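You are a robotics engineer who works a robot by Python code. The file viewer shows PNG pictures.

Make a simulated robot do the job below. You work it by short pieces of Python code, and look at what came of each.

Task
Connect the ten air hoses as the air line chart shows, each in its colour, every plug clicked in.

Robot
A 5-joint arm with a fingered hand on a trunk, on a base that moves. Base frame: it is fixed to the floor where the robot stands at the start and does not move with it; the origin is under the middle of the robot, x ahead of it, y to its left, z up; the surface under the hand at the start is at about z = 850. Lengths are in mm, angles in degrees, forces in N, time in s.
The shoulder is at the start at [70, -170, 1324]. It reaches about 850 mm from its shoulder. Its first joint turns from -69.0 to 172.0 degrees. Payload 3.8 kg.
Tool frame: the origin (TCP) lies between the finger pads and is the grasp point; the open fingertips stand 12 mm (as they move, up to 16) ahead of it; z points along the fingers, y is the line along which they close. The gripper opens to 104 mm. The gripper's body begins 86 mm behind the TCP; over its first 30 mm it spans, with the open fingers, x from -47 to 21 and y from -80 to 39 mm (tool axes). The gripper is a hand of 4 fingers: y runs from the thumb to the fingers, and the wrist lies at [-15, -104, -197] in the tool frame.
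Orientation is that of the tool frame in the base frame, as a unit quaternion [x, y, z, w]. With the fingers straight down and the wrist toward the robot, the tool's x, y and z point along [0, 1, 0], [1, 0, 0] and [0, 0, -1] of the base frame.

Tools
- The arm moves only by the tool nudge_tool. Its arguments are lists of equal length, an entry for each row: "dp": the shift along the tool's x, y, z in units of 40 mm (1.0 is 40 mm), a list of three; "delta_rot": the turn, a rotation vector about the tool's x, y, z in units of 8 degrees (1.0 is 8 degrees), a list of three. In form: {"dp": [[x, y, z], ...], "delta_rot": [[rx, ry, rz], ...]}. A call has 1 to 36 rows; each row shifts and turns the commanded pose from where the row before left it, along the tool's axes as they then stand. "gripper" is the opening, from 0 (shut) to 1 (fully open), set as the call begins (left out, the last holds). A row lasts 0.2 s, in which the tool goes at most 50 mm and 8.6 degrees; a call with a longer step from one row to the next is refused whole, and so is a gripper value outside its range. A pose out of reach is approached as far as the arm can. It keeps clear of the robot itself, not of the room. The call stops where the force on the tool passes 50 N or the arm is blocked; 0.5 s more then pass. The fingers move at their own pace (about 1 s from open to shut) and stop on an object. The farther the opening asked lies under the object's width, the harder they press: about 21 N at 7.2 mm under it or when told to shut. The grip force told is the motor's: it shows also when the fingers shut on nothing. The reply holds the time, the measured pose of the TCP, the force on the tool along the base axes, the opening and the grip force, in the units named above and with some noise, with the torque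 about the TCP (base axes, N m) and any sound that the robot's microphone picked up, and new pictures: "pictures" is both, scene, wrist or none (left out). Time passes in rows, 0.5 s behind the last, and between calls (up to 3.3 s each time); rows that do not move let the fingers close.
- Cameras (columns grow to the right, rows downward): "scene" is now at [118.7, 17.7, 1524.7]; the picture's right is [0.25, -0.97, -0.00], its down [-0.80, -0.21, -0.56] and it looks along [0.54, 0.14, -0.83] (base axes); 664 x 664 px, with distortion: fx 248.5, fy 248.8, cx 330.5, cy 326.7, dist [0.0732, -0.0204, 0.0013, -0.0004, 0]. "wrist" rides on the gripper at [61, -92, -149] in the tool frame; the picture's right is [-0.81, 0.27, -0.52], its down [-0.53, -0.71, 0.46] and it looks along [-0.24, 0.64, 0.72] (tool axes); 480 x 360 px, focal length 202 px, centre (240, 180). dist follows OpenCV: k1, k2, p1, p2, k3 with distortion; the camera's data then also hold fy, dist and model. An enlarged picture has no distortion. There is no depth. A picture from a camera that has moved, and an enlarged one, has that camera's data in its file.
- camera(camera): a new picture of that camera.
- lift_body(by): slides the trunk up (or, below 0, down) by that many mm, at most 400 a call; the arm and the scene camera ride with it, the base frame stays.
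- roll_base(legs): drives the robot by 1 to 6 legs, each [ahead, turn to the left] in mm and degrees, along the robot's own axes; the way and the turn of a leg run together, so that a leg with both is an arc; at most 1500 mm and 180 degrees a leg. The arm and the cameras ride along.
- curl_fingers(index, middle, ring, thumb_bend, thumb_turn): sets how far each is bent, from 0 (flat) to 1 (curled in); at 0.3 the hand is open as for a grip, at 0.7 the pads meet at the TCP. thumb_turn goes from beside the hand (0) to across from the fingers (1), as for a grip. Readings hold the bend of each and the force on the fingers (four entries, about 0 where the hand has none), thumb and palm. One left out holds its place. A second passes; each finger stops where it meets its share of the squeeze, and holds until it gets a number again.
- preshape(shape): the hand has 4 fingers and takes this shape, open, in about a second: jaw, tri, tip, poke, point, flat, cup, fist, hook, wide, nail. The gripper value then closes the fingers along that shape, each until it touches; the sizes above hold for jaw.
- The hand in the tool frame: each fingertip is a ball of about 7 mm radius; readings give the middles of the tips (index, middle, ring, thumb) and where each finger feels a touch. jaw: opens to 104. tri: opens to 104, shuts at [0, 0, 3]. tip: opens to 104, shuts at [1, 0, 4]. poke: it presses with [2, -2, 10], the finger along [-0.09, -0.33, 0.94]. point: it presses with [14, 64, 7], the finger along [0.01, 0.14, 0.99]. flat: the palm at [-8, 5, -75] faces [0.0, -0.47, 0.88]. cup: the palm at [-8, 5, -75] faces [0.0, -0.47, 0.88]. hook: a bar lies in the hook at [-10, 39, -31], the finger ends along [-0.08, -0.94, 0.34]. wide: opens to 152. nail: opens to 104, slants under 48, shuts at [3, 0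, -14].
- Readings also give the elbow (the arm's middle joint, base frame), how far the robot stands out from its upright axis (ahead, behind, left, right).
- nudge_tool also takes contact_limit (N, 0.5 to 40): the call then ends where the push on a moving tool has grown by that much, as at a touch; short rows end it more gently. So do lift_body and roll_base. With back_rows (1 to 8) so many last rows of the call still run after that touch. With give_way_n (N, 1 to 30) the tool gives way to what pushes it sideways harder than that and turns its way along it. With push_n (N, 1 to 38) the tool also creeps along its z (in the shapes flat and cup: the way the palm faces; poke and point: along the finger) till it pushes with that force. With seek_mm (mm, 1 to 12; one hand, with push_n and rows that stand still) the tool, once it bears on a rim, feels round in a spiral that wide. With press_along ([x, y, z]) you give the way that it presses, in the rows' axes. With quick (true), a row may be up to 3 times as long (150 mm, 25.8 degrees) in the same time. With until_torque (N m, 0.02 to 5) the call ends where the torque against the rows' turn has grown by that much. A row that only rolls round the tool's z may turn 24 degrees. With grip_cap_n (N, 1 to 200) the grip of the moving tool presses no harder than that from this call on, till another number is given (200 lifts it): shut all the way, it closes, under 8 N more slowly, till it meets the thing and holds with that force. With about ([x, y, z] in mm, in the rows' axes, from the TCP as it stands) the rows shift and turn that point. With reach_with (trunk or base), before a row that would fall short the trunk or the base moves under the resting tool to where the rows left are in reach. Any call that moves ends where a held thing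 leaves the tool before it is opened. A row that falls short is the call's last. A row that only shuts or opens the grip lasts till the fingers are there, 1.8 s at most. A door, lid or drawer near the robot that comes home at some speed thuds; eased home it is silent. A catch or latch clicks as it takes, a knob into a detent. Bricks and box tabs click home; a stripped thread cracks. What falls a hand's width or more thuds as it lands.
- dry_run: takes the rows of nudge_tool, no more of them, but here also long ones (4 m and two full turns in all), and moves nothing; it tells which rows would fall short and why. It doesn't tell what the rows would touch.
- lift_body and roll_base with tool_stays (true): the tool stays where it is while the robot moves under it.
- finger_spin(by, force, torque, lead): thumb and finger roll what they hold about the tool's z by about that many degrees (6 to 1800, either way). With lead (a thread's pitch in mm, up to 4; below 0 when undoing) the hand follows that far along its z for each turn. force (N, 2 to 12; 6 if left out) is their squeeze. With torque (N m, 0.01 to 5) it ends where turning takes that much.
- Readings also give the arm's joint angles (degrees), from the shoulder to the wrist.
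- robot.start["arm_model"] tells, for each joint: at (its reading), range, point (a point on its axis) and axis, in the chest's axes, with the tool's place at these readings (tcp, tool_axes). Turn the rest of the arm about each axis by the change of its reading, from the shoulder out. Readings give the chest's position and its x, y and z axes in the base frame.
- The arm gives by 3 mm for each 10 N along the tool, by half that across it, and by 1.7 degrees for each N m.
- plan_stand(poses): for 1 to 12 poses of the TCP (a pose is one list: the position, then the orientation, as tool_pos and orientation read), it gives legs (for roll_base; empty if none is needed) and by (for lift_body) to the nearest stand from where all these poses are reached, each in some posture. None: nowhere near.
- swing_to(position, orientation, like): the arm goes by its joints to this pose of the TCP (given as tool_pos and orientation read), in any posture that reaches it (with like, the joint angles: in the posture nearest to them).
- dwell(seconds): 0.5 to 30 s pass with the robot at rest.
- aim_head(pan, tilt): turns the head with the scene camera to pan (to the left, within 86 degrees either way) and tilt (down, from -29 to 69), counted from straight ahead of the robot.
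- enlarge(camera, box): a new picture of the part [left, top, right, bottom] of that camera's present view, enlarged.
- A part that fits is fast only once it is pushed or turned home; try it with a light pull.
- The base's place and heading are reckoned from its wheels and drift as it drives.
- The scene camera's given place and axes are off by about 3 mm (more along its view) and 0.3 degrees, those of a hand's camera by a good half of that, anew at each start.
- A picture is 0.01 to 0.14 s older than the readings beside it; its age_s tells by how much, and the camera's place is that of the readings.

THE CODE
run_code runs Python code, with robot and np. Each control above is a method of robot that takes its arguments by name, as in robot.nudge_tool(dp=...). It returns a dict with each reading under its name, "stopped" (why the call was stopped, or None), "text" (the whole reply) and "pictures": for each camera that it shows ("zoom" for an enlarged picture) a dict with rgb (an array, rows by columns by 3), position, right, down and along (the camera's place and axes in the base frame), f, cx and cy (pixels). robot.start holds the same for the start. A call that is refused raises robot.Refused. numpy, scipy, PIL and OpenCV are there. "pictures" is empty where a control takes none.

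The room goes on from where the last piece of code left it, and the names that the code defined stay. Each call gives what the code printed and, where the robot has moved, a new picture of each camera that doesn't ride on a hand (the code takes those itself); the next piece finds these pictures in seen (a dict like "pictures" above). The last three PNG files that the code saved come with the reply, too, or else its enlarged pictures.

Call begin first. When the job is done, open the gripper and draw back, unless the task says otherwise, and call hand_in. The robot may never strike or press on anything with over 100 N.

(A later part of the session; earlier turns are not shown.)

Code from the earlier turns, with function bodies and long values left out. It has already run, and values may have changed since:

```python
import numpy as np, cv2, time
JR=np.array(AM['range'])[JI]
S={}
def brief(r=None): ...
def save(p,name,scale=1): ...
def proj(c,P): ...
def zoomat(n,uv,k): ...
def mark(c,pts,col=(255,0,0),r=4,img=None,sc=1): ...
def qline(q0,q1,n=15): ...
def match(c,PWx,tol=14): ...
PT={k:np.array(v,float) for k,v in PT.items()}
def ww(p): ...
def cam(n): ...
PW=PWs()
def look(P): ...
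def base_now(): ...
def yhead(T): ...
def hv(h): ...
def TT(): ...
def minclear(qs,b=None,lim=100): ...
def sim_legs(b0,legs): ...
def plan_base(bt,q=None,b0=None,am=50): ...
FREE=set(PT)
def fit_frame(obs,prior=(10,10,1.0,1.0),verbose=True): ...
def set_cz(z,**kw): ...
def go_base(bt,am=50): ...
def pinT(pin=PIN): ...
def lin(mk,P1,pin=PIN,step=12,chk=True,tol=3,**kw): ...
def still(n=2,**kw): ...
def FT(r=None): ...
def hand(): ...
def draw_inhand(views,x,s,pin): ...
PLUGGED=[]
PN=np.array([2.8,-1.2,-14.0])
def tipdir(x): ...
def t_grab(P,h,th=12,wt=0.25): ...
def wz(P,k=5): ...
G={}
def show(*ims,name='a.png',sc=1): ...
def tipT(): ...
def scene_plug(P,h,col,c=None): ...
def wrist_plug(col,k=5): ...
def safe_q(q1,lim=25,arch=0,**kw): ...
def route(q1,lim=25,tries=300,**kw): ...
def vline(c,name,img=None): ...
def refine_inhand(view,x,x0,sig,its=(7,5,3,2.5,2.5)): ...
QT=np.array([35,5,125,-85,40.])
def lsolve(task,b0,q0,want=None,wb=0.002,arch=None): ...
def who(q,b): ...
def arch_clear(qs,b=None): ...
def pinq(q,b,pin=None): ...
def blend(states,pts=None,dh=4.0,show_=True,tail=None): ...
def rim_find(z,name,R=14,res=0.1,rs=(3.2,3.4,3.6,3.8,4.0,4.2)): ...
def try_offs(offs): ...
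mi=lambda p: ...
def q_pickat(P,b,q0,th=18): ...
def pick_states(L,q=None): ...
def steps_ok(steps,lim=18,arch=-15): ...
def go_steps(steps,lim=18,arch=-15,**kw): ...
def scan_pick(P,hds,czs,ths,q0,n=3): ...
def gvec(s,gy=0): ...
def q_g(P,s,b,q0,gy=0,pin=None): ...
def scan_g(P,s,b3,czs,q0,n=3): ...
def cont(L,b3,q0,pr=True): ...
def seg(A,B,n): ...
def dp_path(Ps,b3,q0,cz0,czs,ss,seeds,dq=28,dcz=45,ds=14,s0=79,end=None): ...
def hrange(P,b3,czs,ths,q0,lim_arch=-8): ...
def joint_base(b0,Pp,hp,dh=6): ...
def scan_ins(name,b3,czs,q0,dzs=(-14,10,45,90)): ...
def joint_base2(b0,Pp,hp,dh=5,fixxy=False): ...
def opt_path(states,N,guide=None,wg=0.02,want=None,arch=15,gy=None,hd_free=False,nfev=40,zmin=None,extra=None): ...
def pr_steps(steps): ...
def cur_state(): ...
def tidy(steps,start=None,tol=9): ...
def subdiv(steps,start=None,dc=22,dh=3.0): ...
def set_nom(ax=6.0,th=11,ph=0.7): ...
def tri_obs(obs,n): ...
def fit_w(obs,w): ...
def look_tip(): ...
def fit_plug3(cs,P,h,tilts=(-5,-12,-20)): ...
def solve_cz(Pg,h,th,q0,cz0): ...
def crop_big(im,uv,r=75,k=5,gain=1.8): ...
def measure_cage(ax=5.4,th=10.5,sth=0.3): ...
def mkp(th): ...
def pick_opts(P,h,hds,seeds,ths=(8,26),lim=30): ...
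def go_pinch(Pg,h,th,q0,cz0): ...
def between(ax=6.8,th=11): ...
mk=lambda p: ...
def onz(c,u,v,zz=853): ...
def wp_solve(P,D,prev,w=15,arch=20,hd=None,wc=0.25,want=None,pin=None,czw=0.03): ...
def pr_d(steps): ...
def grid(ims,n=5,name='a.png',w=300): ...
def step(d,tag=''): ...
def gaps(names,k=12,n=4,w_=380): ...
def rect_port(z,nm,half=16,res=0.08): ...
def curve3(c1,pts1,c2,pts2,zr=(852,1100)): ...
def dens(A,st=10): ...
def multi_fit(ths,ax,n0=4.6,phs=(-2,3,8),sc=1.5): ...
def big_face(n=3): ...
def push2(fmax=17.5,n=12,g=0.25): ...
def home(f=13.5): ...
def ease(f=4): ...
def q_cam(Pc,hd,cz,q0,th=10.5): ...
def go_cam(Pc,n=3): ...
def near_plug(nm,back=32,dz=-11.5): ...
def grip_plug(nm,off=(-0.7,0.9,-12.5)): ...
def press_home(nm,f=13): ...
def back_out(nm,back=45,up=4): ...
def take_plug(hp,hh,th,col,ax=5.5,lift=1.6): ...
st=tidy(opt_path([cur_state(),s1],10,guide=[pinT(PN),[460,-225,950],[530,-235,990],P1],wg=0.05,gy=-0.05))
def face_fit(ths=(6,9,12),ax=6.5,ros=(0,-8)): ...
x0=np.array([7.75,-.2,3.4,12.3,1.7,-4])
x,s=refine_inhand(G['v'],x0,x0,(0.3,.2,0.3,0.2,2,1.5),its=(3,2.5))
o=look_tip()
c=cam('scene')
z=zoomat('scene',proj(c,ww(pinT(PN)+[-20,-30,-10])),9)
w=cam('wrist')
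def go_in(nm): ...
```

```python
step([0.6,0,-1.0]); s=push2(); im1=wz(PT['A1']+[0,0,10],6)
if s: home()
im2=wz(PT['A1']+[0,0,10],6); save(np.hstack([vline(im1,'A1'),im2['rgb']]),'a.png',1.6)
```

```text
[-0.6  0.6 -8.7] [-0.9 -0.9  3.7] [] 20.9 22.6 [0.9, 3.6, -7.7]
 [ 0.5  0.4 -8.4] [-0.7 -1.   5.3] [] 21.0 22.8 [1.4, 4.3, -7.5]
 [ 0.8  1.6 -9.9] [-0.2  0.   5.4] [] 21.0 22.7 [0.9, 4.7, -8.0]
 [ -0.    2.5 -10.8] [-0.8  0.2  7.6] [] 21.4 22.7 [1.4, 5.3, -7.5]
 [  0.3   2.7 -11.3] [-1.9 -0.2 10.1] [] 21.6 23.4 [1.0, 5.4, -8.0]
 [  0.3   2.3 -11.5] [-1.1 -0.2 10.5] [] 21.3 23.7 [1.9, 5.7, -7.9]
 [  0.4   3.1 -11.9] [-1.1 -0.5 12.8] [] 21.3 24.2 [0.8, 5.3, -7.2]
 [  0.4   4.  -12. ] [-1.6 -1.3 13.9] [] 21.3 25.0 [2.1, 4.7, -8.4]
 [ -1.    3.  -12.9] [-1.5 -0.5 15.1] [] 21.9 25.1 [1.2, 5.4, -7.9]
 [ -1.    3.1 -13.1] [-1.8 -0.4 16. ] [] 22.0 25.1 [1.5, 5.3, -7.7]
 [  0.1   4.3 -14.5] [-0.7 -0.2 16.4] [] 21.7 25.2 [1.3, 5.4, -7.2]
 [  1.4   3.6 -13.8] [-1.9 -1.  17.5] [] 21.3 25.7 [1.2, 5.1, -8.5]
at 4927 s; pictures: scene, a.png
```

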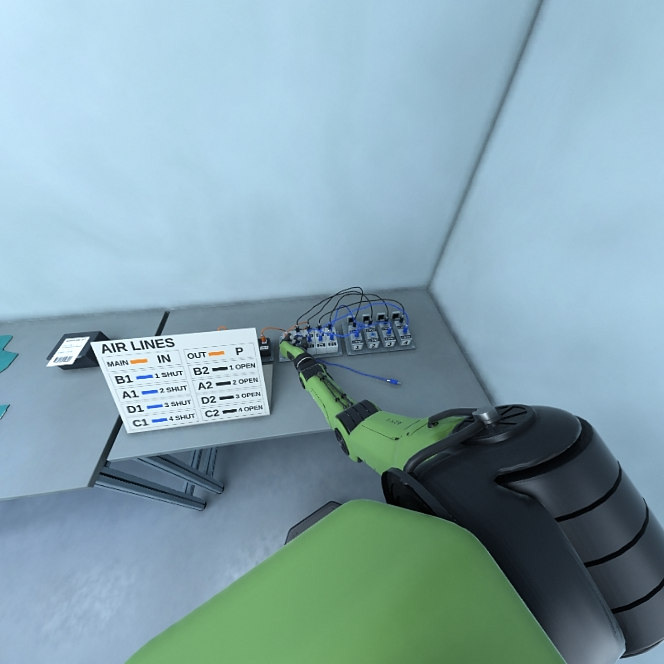

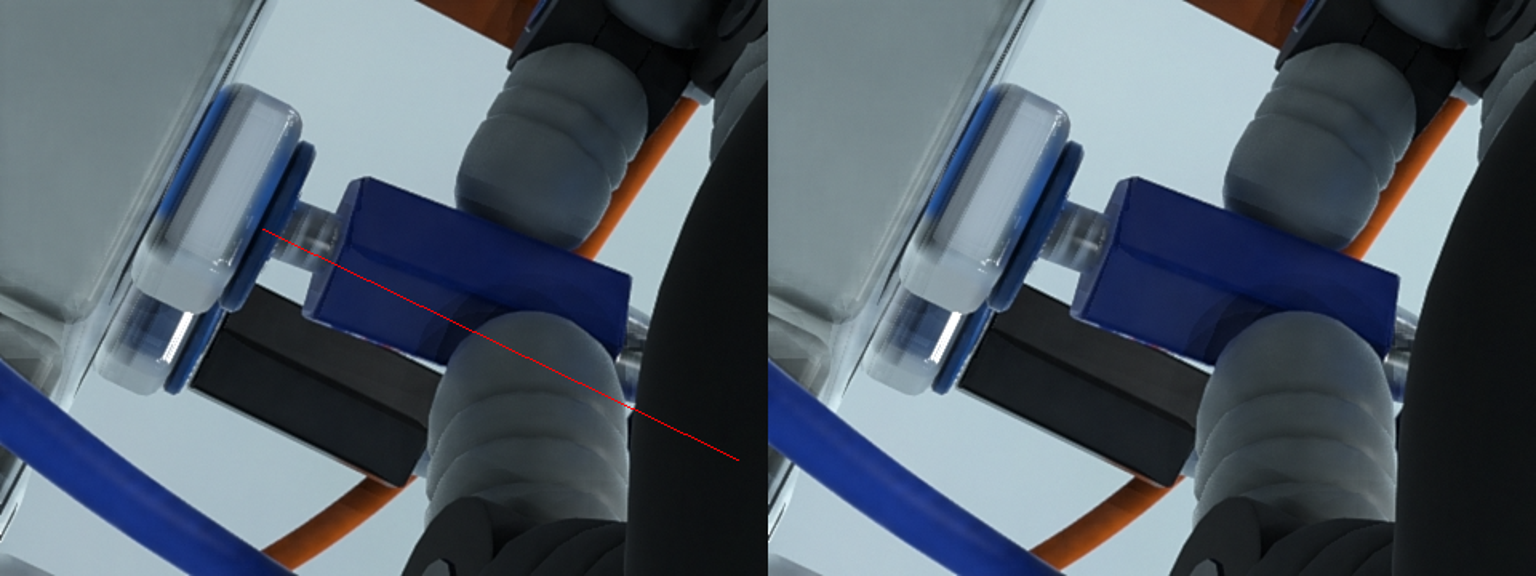

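```python
step([0,0,2.5],'ease')
for i in range(3):
    e=np.array([-0.8,0.4])-(tipT()-PT['A1'])[:2]
    if np.linalg.norm(e)<0.7: break
    step(np.r_[np.clip(e,-1.5,1.5),0.6],'steer')
z=wz(PT['A1']+[0,0,10],6); save(vline(z,'A1'),'a.png',2)
```

```text
ease [  1.1   3.4 -13.8] [ 0.1 -0.4 14.1] [] 21.8 24.8 [0.9, 5.1, -8.0]
steer [ -1.4   2.5 -15. ] [ 0.7  2.6 14.1] [] 22.2 21.9 [0.8, 4.9, -7.9]
steer [ -1.9  -0.1 -18.5] [0.2 2.8 8.4] ['heard: snap'] 23.3 19.7 [1.3, 5.0, -7.1]
steer [ -1.5   0.1 -18.6] [0.3 2.4 8.1] [] 23.2 20.4 [1.8, 5.3, -7.4]
at 4931 s; pictures: scene, a.png
```

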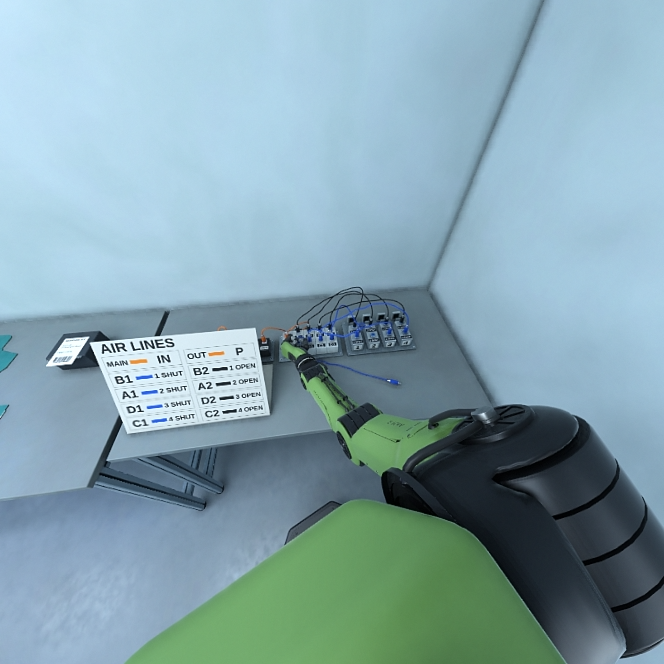

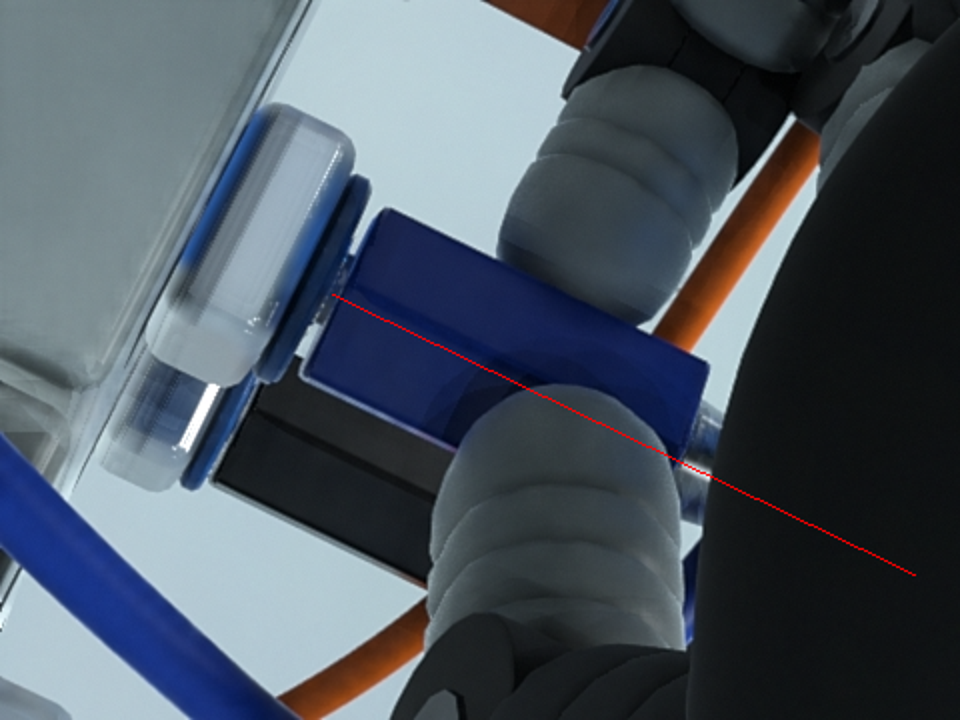

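```python
home(14); z=wz(PT['A1']+[0,0,10],6); save(z['rgb'],'a.png',2)
```

```text
[ -1.6  -0.1 -18.7] [-0.3  3.2  8.7] [] 23.2 20.5 [1.0, 4.8, -8.3]
 [ -1.5   0.2 -19.2] [-0.8  1.   9.2] [] 22.6 21.6 [0.6, 4.0, -8.1]
 [ -1.4   0.2 -19.2] [-0.5  0.7 11.1] [] 22.4 21.7 [1.2, 4.7, -7.5]
 [ -0.7   0.9 -19.2] [-1.2 -1.5 13.2] [] 22.1 22.5 [1.1, 5.2, -7.7]
 [ -0.5   1.  -19.5] [-1.3 -0.4 14.6] [] 21.9 23.0 [1.2, 5.4, -7.7]
at 4936 s; pictures: scene, a.png
```

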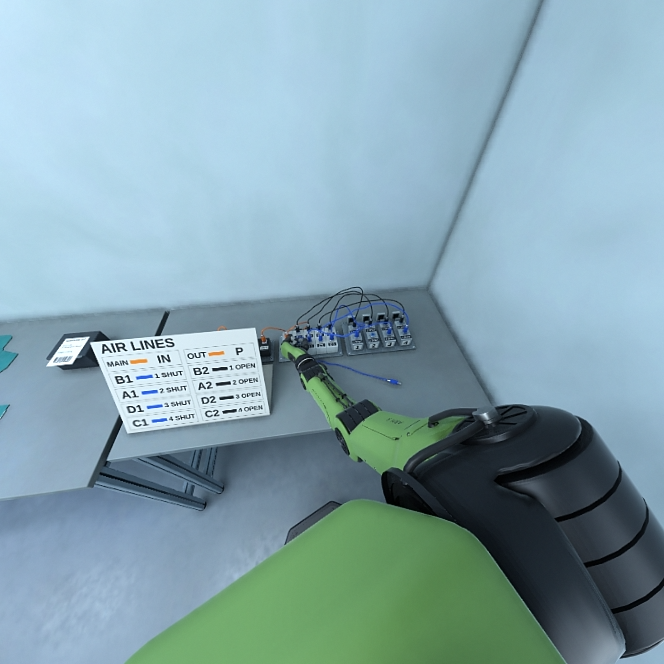

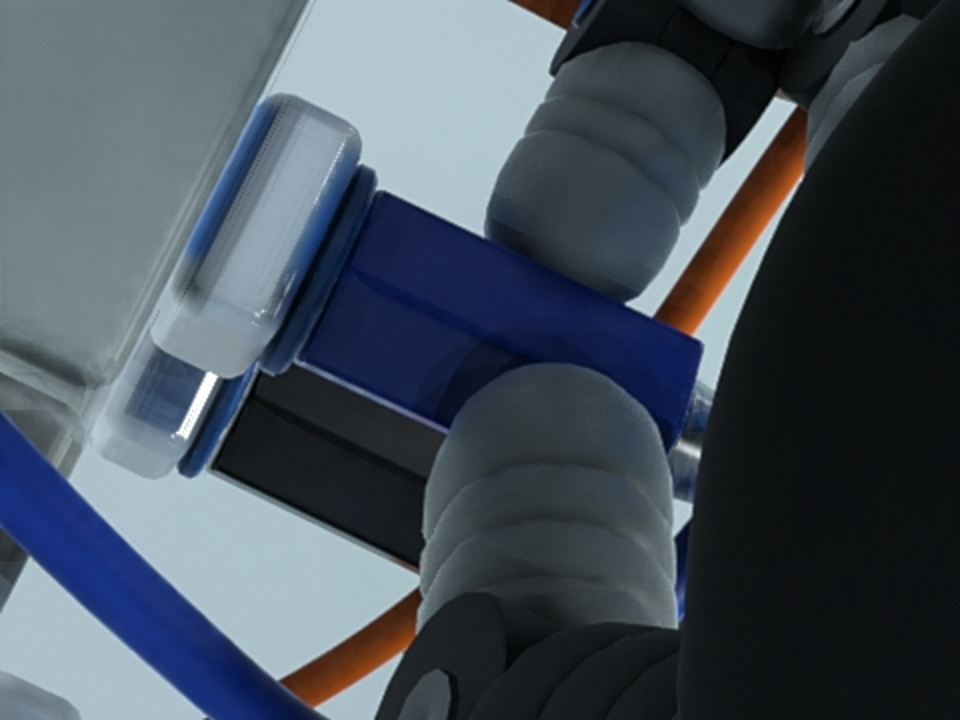

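```python
ease(); still(5,gripper=0.17); print(FT(),tipT()-PT['A1']); hand(); PLUGGED.append('A1'); FREE.discard('A1')
outs=try_offs([(-3,0,3),(-14,0,8),(-30,0,16),(-55,2,26)])
for P in outs:
    lin(mi,P,pin=G['tip'],chk=False,contact_limit=2.5,step=4)
    if S['r']['stopped']: brief(); break
still(2); w=cam('wrist'); save(w['rgb'],'b.png',1.8); ims=gaps(['P','A1','B1','A2']); grid(ims,n=4,w=400)
c=cam('scene'); z=zoomat('scene',proj(c,ww([560,-380,900])),4); save(z['rgb'],'c.png',1.4)
```

```text
[ -0.7   0.9 -19.4] [-0.6  0.2 11.5] [] 22.4 22.4 [0.7, 5.7, -8.3]
 [ -1.2   0.6 -19.2] [0.3 1.3 6.8] [] 23.0 21.3 [1.8, 4.4, -7.8]
 [ -1.1   0.6 -19.1] [-0.5  1.7  5.5] [] 22.9 21.6 [1.0, 4.8, -8.0]
 [ -1.2   0.6 -18.9] [-0.   1.4  2.8] [] 22.9 21.3 [0.5, 5.5, -8.3]
[0.15 0.45 1.02] [ -2.06   0.38 -19.79]
w 18.8 ff 0.1 fF [0.0, 0.1, 0.0, 0.0, 0.0, 0.0] tips [3.1, 16.8, -13.8] [3.1, -17.0, -15.6]
(-3, 0, 3) [ 636. -229.  894.] [ 22.  -1.  41.  16. -85.] e 0.0 yh 75 {'hand-table': 36, 'hand-blocks': -1, 'self': 11} -5 ['b:[3, -14, -13] [630, -240, 928] -1', 'b:[3, 14, -13] [638, -213, 927] 2', 'b:[-10, 5, -28] [624, -218, 943] 5']
(-14, 0, 8) [ 625. -226.  899.] [ 18.  -1.  47.  13. -85.] e 0.0 yh 75 {'hand-blocks': 7, 'self': 9} 5 ['b:[3, -14, -13] [620, -237, 933] 7', 'b:[3, 14, -13] [627, -210, 932] 9']
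(-30, 0, 16) [ 610. -221.  907.] [ 15.  -2.  55.  10. -86.] e 0.0 yh 76 {'hand-blocks': 21, 'self': 8} 21 []
(-55, 2, 26) [ 586. -213.  917.] [ 10.  -4.  63.   6. -88.] e 0.0 yh 76 {'self': 5} 46 []
at 4947 s; pictures: scene, b.png, a.png, c.png
```

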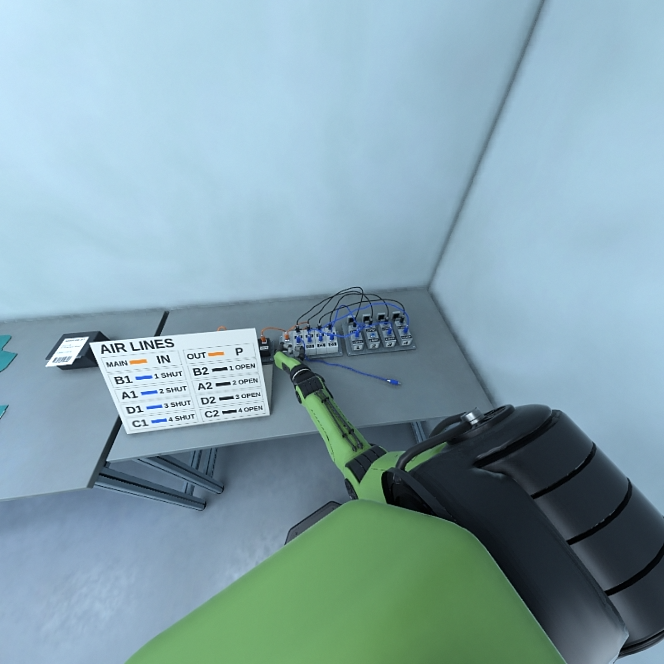

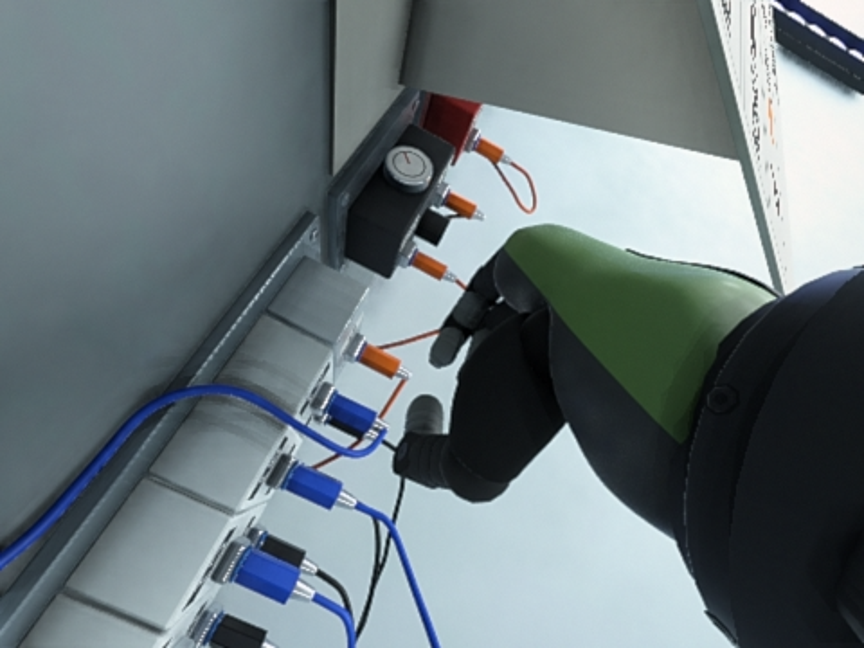

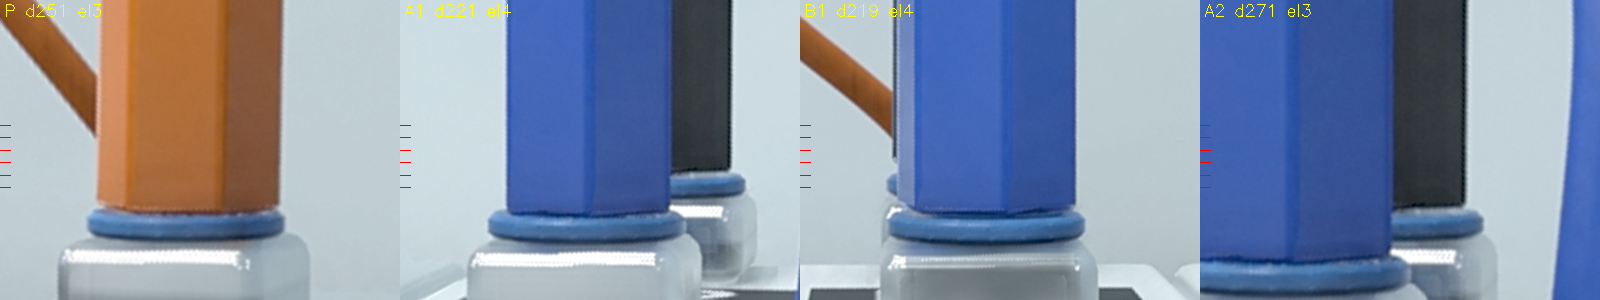

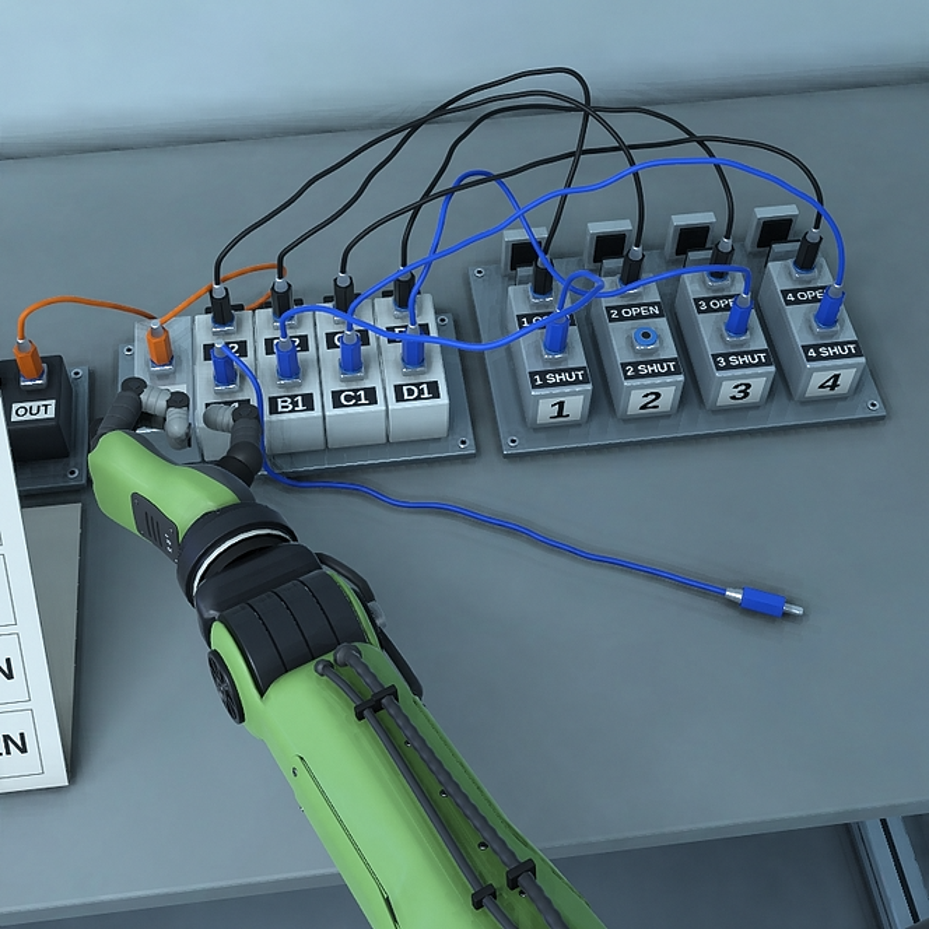

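```python
a=onz(z,801/1.4,611/1.4,856); b_=onz(z,728/1.4,594/1.4,856); h0=np.degrees(np.arctan2(*(a-b_)[1::-1]))
Pp,h2,im=scene_plug((a+b_)/2,h0,'blue'); G['tailP']=(Pp,h2); show(im)
set_nom(5.5,10.5,0.5)
for bp in ([125,-400,10,1400],[100,-430,10,1440]):
    for th in (12,18):
        tk=t_grab(Pp,h2,th,wt=0.2); b,q=lsolve(tk,bp,np.array([25,0,40,-104,-150.]),arch=10)
        for hd in (15,22,30): print('   hd',hd,end=' '); scan_ins('2S',np.r_[b[:2],hd],(1478,),[-25,30,65,45,-58],dzs=(-13,10))
```

```text
scene plug [ 465.2  -556.68  856.5 ] -113.3 0.6
theta 10 arch 2 cost 4.4 b [  69. -375.   -8. 1431.] q [  32.   -6.   39. -108. -156.] yh 157 err 0.6 {'hand-table': 0, 'self': 10} {}
   hd 15 cz 1478: | -13 e0 yh67 ac363 hc330 ab146 hb-7 ar-36 [ -4.  10.  65.  20. -74.] | 10 e0 yh67 ac365 hc336 ab156 hb-4 ar-36
   hd 22 cz 1478: | -13 e0 yh75 ac391 hc336 ab141 hb-1 ar-32 [ -9.  18.  66.  24. -66.] | 10 e0 yh76 ac395 hc342 ab151 hb1 ar-31
   hd 30 cz 1478: | -13 e0 yh86 ac428 hc338 ab129 hb8 ar-26 [-15.  26.  63.  34. -58.] | 10 e0 yh88 ac435 hc345 ab137 hb10 ar-25
theta 14 arch -3 cost 11.4 b [  81. -372.   -3. 1445.] q [  28.   -3.   41. -108. -153.] yh 157 err 0.9 {'hand-table': 0, 'self': 10} {}
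   hd 15 cz 1478: | -13 e0 yh67 ac364 hc330 ab146 hb-7 ar-36 [ -6.  10.  67.  20. -74.] | 10 e0 yh68 ac367 hc336 ab156 hb-3 ar-36
   hd 22 cz 1478: | -13 e0 yh75 ac393 hc336 ab140 hb-0 ar-31 [-11.  18.  68.  25. -66.] | 10 e0 yh76 ac398 hc342 ab150 hb2 ar-31
   hd 30 cz 1478: | -13 e0 yh87 ac431 hc339 ab128 hb9 ar-25 [-17.  27.  64.  35. -58.] | 10 e0 yh89 ac439 hc345 ab136 hb11 ar-24
theta 10 arch 2 cost 4.4 b [  74. -394.   -7. 1449.] q [  33.   -7.   33. -103. -155.] yh 157 err 0.6 {'hand-table': 0, 'self': 10} {}
   hd 15 cz 1478: | -13 e0 yh67 ac364 hc330 ab146 hb-7 ar-36 [ -4.   8.  66.  20. -76.] | 10 e0 yh67 ac366 hc336 ab156 hb-4 ar-36
   hd 22 cz 1478: | -13 e0 yh75 ac391 hc336 ab141 hb-1 ar-32 [ -9.  16.  67.  23. -69.] | 10 e0 yh75 ac395 hc342 ab151 hb1 ar-31
   hd 30 cz 1478: | -13 e0 yh85 ac427 hc338 ab129 hb8 ar-26 [-15.  24.  65.  31. -60.] | 10 e0 yh87 ac434 hc344 ab138 hb10 ar-25
theta 14 arch -3 cost 11.4 b [  78. -401.   -2. 1456.] q [  31.   -5.   34. -103. -150.] yh 157 err 0.9 {'hand-table': 0, 'self': 10} {}
   hd 15 cz 1478: | -13 e0 yh67 ac364 hc330 ab146 hb-7 ar-36 [ -5.   7.  67.  19. -77.] | 10 e0 yh67 ac366 hc336 ab156 hb-4 ar-36
   hd 22 cz 1478: | -13 e0 yh75 ac391 hc336 ab141 hb-1 ar-32 [ -9.  15.  68.  23. -69.] | 10 e0 yh76 ac395 hc342 ab151 hb1 ar-31
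   hd 30 cz 1478: | -13 e0 yh85 ac427 hc338 ab129 hb8 ar-26 [-15.  24.  66.  31. -61.] | 10 e0 yh87 ac433 hc344 ab138 hb10 ar-25
at 4947 s; pictures: a.png
```

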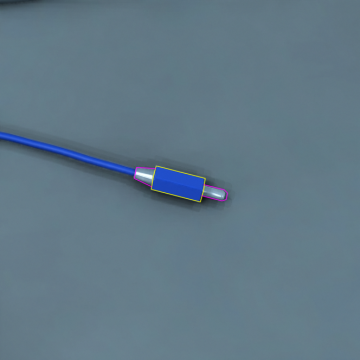

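```python
lin(mi,PT['A1']+[-130,-10,70],pin=G['tip'],step=10,contact_limit=3); set_cz(1478)
qs=qline(S['q'],QT,14); print(minclear(qs),arch_clear(qs)); route(np.array(QT,float))
l=plan_base([76,-385,-5],am=40); print(l,min(arch_clear([S['q']],b) for b in sim_legs(base_now(),l)),pinq(S['q'],np.array([76,-385,-5,1478.])))
```

```text
{'hand-chart': 42, 'self': 1} 72.51242617607551
[[0, np.float64(22.68794289500994)], [np.float64(-70.1927775878309), 0], [0, np.float64(-55.82336663831481)], [np.float64(179.44637081869334), 0], [0, np.float64(6.247314160685448)]] 227.63456550325844 [ 671.93 -608.5  1408.66]
at 4957 s; pictures: scene
```

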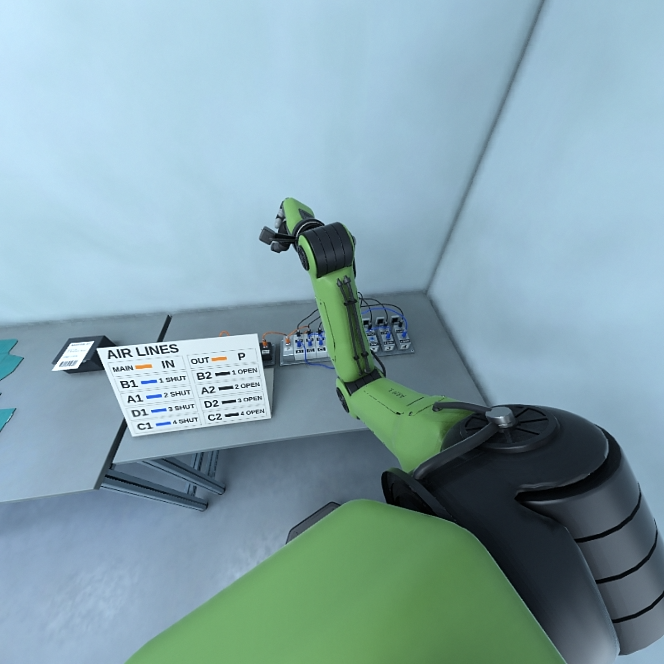

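```python
go_base([76,-385,-5],am=40); c=look(ww([560,-480,880])); z=zoomat('scene',proj(c,ww([560,-480,880])),4)
m=match(z,{'2S':PW['2S']},30); print(m)
if m: fit_frame([(z,)+x for x in m],prior=(10,10,0.2,0.3))
im=z['rgb'].copy()
for k in ('2S',): im=mark(z,proj(z,PW[k]),img=im)
save(im,'a.png',1.3); print(base_now())
```

```text
legs [[0.0, 23.0], [-70.0, 0.0], [0.0, -56.0], [179.0, 0.0], [0.0, 6.0]]
base [  74.78 -384.63   -4.12 1473.45]
[]
[  77.7  -381.77   -4.15 1474.05]
at 4965 s; pictures: scene, a.png
```

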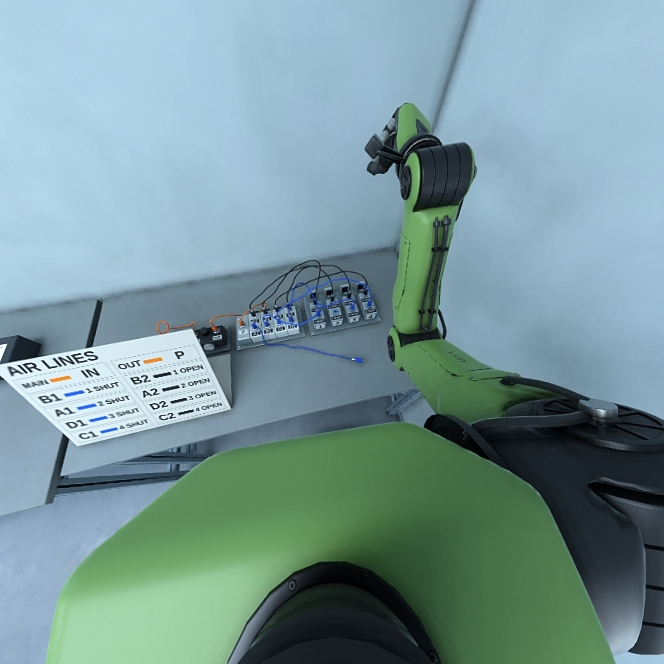

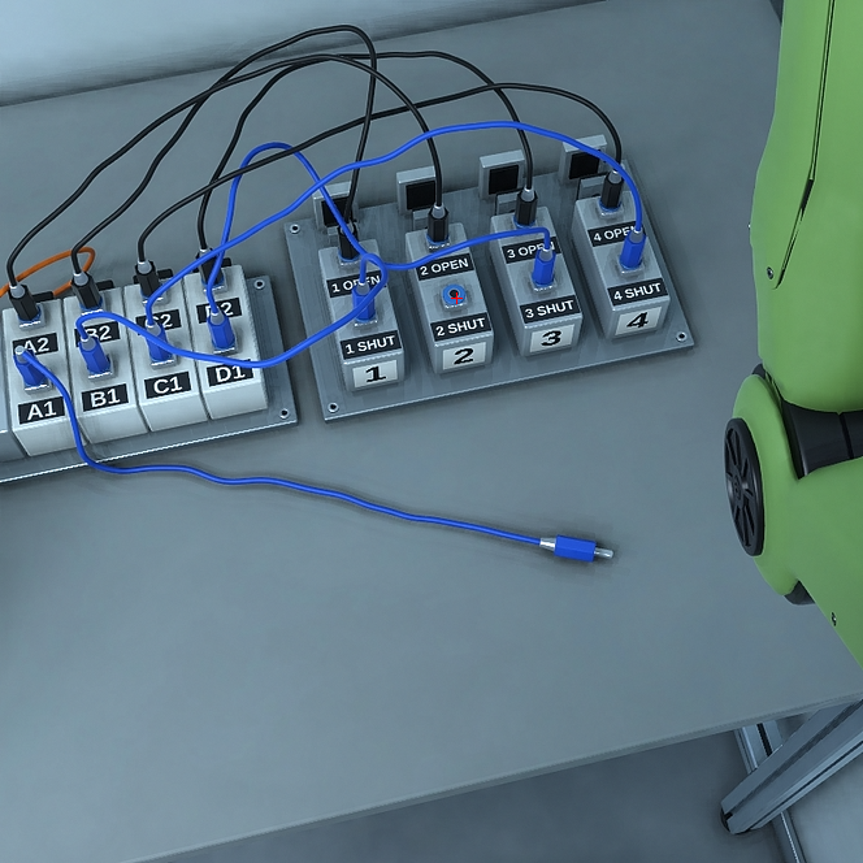

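```python
z2=zoomat('scene',proj(c,PW['2S']),14); P_,s_,r_,uv,im=rim_find(z2,'2S'); print(P_-PT['2S'],s_,uv)
if s_>0.1 and np.linalg.norm(P_-PT['2S'])<7: fit_frame([(z2,'2S',uv[0],uv[1])],prior=(10,10,0.2,0.1))
Pp,h2,im2=scene_plug(*G['tailP'],'blue'); G['tailP']=(Pp,h2); show(im,im2); b=base_now(); print(b)
for cz in (1420,1435,1450,1465):
    for th in (8,12,16,20):
        bb=b.copy(); bb[3]=cz; q,e,h,t=q_pickat(Pp-hv(h2)*5.5+[0,0,3],bb,np.array([32,-6,39,-105,-155.]),th=th)
        if e<1: print(cz,th,q.round(0),'e %.1f h %.0f'%(e,h),minclear([q],bb,lim=35),round(arch_clear([q],bb)))
who(q,bb); print(JR)
```

```text
[4.  1.4 0. ] 0.38617936 [329.49 329.18]
frame: n 1 shift [3.98 1.34 0.   0.  ] rms 0.00
scene plug [ 463.73 -556.48  856.5 ] -113.4 0.58
[  73.72 -383.1    -4.15 1474.05]
1420 8 [  26.   -5.   52. -115. -160.] e 0.0 h -108 {'hand-table': 1, 'self': -3} 3
1420 12 [  27.   -5.   48. -114. -153.] e 0.0 h -113 {'hand-table': 1, 'self': 0} -3
1420 16 [  30.   -5.   44. -113. -147.] e 0.0 h -117 {'hand-table': 1, 'self': 6} -9
1420 20 [  32.   -5.   37. -111. -142.] e 0.0 h -121 {'hand-table': 1, 'self': 14} -15
1435 8 [  27.   -5.   46. -111. -160.] e 0.0 h -108 {'hand-table': 1, 'self': 1} 3
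1435 12 [  29.   -5.   42. -110. -154.] e 0.0 h -113 {'hand-table': 1, 'self': 5} -3
1435 16 [  32.   -5.   36. -108. -148.] e 0.0 h -117 {'hand-table': 1, 'self': 13} -8
1435 20 [  36.   -5.   28. -105. -142.] e 0.0 h -120 {'hand-table': 1, 'self': 25} -15
1450 8 [  29.   -5.   39. -106. -160.] e 0.0 h -108 {'hand-table': 1, 'self': 7} 3
1450 12 [  32.   -5.   34. -104. -154.] e 0.0 h -112 {'hand-table': 1, 'self': 13} -2
1450 16 [  36.   -5.   26. -101. -148.] e 0.0 h -116 {'hand-table': 1, 'self': 25} -8
1450 20 [  42.   -5.   11.  -94. -145.] e 0.1 h -118 {'hand-table': 1} -12
1465 8 [  32.   -5.   30. -100. -160.] e 0.0 h -107 {'hand-table': 1, 'self': 17} 3
1465 12 [  37.   -5.   21.  -96. -154.] e 0.0 h -112 {'hand-table': 1, 'self': 30} -2
1465 16 [  41.   -5.   11.  -91. -152.] e 0.1 h -113 {'hand-table': 1} -4
1465 20 [  41.   -5.   11.  -91. -152.] e 0.3 h -113 {'hand-table': 1} -4
     ['box3 pt12 [ 584. -536. 1034.] r50 d1', 'box4 pt12 [ 584. -536. 1034.] r50 d-4']
[[ -66.  170.]
 [ -23.  147.]
 [   2.  144.]
 [-115.  115.]
 [-172.  172.]]
at 4965 s; pictures: a.png
```

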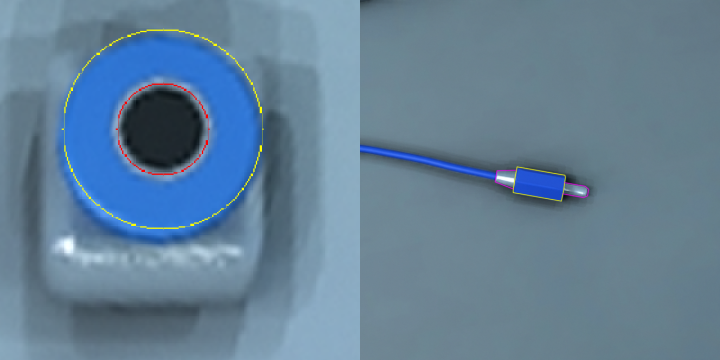

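```python
G['P']=Pp.copy(); G['h']=h2; b=base_now()
sp=pick_states([(Pp-hv(h2)*18+[0,0,58],1478,12)],q=np.array([28,-5,45,-108,-154.]))[0]; print(sp)
q1=np.array([25,3,110,-95,-154.]); print(minclear(qline(S['q'],q1,20)),arch_clear(qline(S['q'],q1,20)),pinq(q1,b))
qs=qline(q1,sp[2],10); bb=b.copy(); bb[3]=1478
for q in qs: print(q.round(0),pinq(q,bb).round(0),minclear([q],bb,lim=40),round(arch_clear([q],bb)))
```

```text
(np.float64(-4.14936158029604), 1478, array([  29.18,   -6.14,   44.35, -111.98, -151.96]))
{'self': 30} 45.221202966875786 [ 664.01 -648.49 1211.71]
[  25.    3.  110.  -95. -154.] [ 664. -648. 1216.] {'self': 30} 49
[  25.    2.  103.  -97. -154.] [ 663. -642. 1168.] {'self': 26} 22
[  26.    1.   95.  -99. -154.] [ 655. -633. 1122.] {'self': 22} 13
[  26.   -0.   88. -101. -153.] [ 642. -622. 1079.] {'self': 19} -10
[  27.   -1.   81. -103. -153.] [ 623. -610. 1040.] {'self': 15} -17
[  27.   -2.   74. -104. -153.] [ 600. -597. 1005.] {'self': 12} -4
[  28.   -3.   66. -106. -153.] [ 572. -582.  974.] {'self': 9} 12
[  28.   -4.   59. -108. -152.] [ 541. -568.  949.] {'self': 6} 21
[  29.   -5.   52. -110. -152.] [ 507. -554.  929.] {'self': 4} 10
[  29.   -6.   44. -112. -152.] [ 471. -540.  914.] {'self': 1} -3
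at 4965 s; pictures: none, as the robot has not moved
```

```python
qa=np.array([30,5,130,-90,-154.]); print(minclear(qline(S['q'],qa,20)),arch_clear(qline(S['q'],qa,20)),pinq(qa,b))
sa=(b[2],1478,qa); sb=(b[2],1478,np.array([-8,4,125,-100,-154.])); sc=(b[2],1478,np.array([2,-1,85,-108,-153.]))
st=opt_path([sa,sb,sc,sp],14,wg=0.005,arch=25,want={'self':0}); st=[(h,1478.,q) for h,c_,q in st]
pr_steps(st)
```

```text
{'self': 46} 208.62831491623808 [ 645.87 -651.27 1399.23]
-4 1478 [  27.    5.  124.  -92. -154.] P [ 655. -654. 1326.] g [ 0.3  0.9 -0.1] yh 60 {'self': 39} 140
-4 1478 [  24.    4.  117.  -95. -153.] P [ 651. -654. 1248.] g [0.3 1.  0.2] yh 96 {'self': 34} 80
-4 1478 [  21.    4.  111.  -97. -153.] P [ 635. -653. 1175.] g [0.2 0.9 0.3] yh 123 {'self': 31} 49
-4 1478 [  18.    3.  104.  -99. -152.] P [ 610. -650. 1108.] g [0.1 0.8 0.5] yh 137 {'self': 30} 26
-4 1478 [  16.    3.   98. -101. -152.] P [ 581. -646. 1050.] g [0.1 0.8 0.6] yh 144 {'self': 29} 26
-4 1478 [  15.    2.   91. -103. -152.] P [ 557. -636. 1007.] g [0.  0.7 0.7] yh 147 {'self': 26} 42
-4 1478 [  15.    1.   85. -104. -152.] P [ 534. -626.  973.] g [-0.   0.6  0.8] yh 149 {'self': 22} 54
-4 1478 [  16.    0.   79. -105. -152.] P [ 513. -615.  945.] g [-0.1  0.5  0.9] yh 151 {'self': 18} 70
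-4 1478 [  17.   -1.   73. -106. -152.] P [ 495. -605.  924.] g [-0.1  0.4  0.9] yh 152 {'self': 13} 58
-4 1478 [  18.   -2.   67. -106. -152.] P [ 480. -594.  909.] g [-0.2  0.3  0.9] yh 153 {'self': 8} 45
-4 1478 [  20.   -2.   61. -107. -152.] P [ 469. -584.  898.] g [-0.2  0.2  1. ] yh 153 {'hand-table': 34, 'self': 4} 35
-4 1478 [  22.   -3.   55. -108. -152.] P [ 458. -574.  891.] g [-0.2  0.1  1. ] yh 154 {'hand-table': 29, 'self': 0} 28
-4 1478 [  23.   -3.   49. -108. -152.] P [ 446. -568.  885.] g [-0.2  0.1  1. ] yh 155 {'hand-table': 26, 'self': 0} 25
-4 1478 [  29.   -6.   44. -112. -152.] P [ 471. -540.  914.] g [-0.2  0.   1. ] yh 157 {'self': 1} -3
at 4965 s; pictures: none, as the robot has not moved
```

```python
set_cz(1478); safe_q(qa,lim=25,arch=30,gripper=0.25); go_steps(st[:8])
sp=pick_states([(Pp-hv(h2)*16+[0,0,52],1478,11)],q=S['q'])[0]; st2=blend([sp],show_=False); pr_steps(st2); go_steps(st2,contact_limit=4); still(2)
w=cam('wrist'); save(w['rgb'],'b.png',1.6); im=wrist_plug('blue'); save(im,'a.png',1.4)
c=cam('scene'); z=zoomat('scene',proj(c,ww([560,-500,980])),4); save(z['rgb'],'c.png',1.3)
```

```text
worst {'self': 18, 'arch': 26} ok
-4 1477 [  22.   -3.   63. -111. -153.] P [ 492. -580.  926.] g [-0.2  0.2  1. ] yh 154 {'self': 1} 32
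-4 1478 [  29.   -6.   43. -111. -154.] P [ 470. -542.  908.] g [-0.2 -0.   1. ] yh 158 {'self': 2} -3
worst {'self': -1, 'arch': -3} ok
wrist plug [ 462.23 -556.41  856.5 ] -113.8 0.59 moved [-1.5   0.07  0.  ]
at 4988 s; pictures: scene, b.png, a.png, c.png
```

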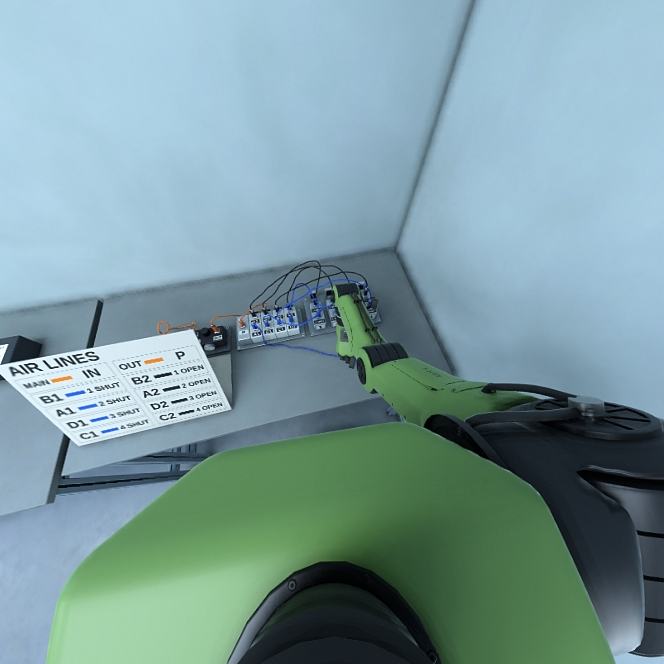

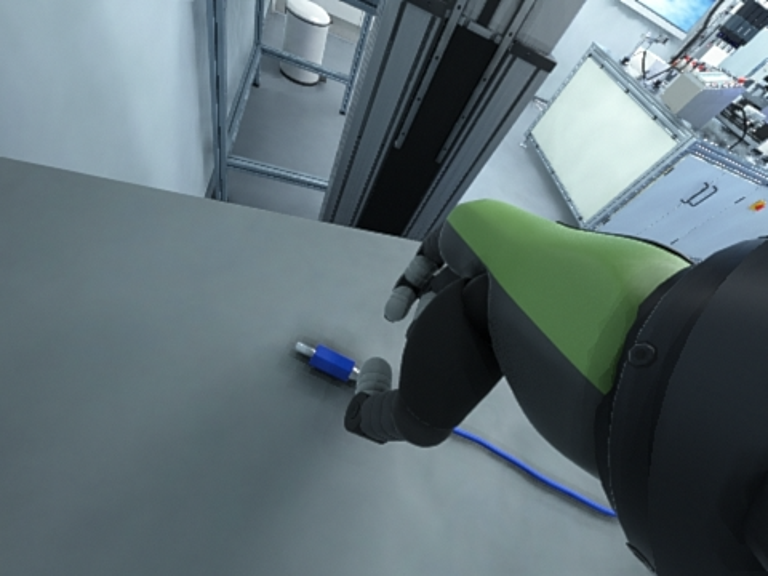

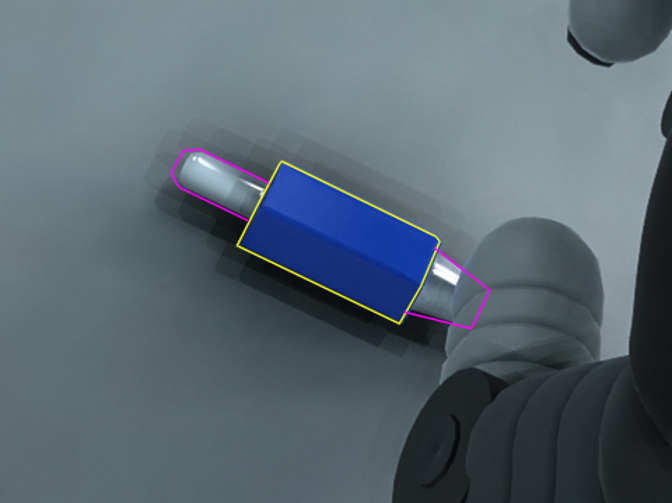

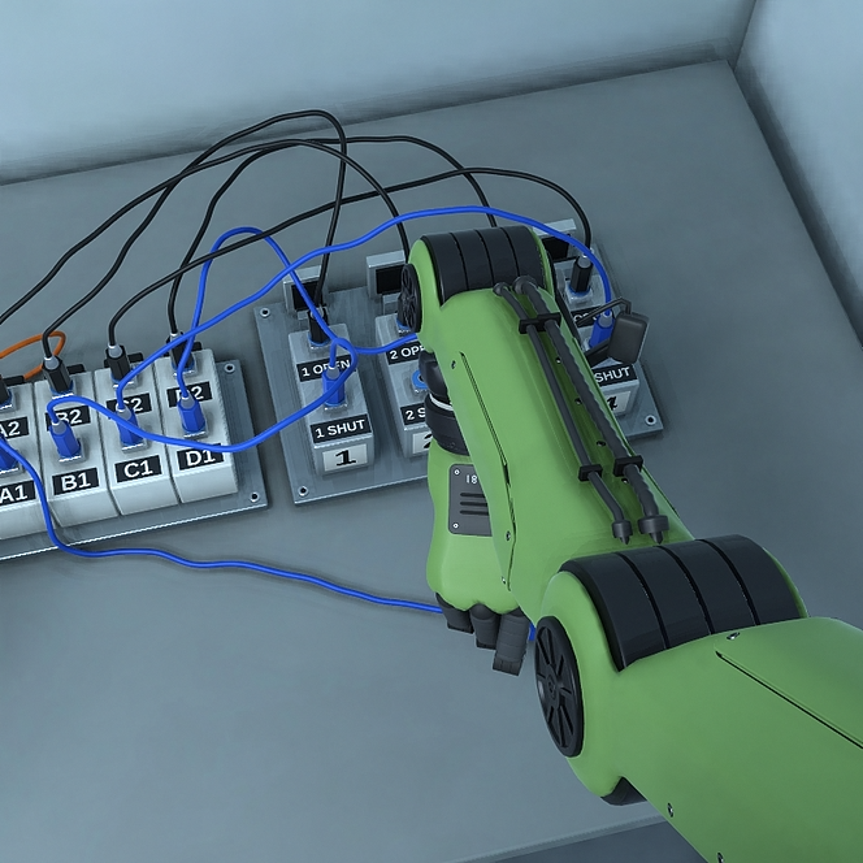

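```python
hp=G['h']; set_cz(1453,contact_limit=3); still(1); print(pinT(PN),S['q'],S['r']['stopped'])
take_plug(hp,-112.5,12,'blue',ax=5.0)
```

```text
[ 470.03 -541.21  884.12] [  29.3   -6.    42.8 -110.4 -153.7] None
at [ 1.14 -0.93  3.42] [ 0.16 -0.07  0.15] theta 12.4 None
[ 462.07 -556.83  856.5 ] -113.33104861159667 0.5570224591483041 ax now 5.04318362345296 side 1.4219332428191955
[ 1.24 -0.9   0.62] [ 0.03 -0.09  0.75] [None, None, None, [-1.6, -22.9, -6.7]]
close at [ 1.43 -0.48  2.83] [-0.13 -0.19 -0.09]
w 7.3 ff 7.6 fF [7.5, 0.0, 0.0, 0.0, 8.0, 0.0] tips [3.9, 9.5, -14.3] [2.4, -12.8, -14.8]
w 5.5 ff 9.5 fF [9.4, 0.0, 0.1, 0.0, 8.9, 0.1] tips [3.8, 8.7, -13.0] [2.4, -12.8, -14.8]
inhand [ 6.3  -0.06  3.29 15.9   4.73 -2.86] score 0.50 [0.48, 0.49, 0.23, 0.5] cage True
w 4.6 ff 21.2 fF [18.9, 0.0, 0.0, 0.1, 18.5, 0.1] tips [4.2, 8.0, -13.4] [2.4, -12.8, -14.8]
inhand [ 6.16 -0.18  3.4  10.49  1.19 -0.79] 0.49
at 5005 s; pictures: scene, a.png
```

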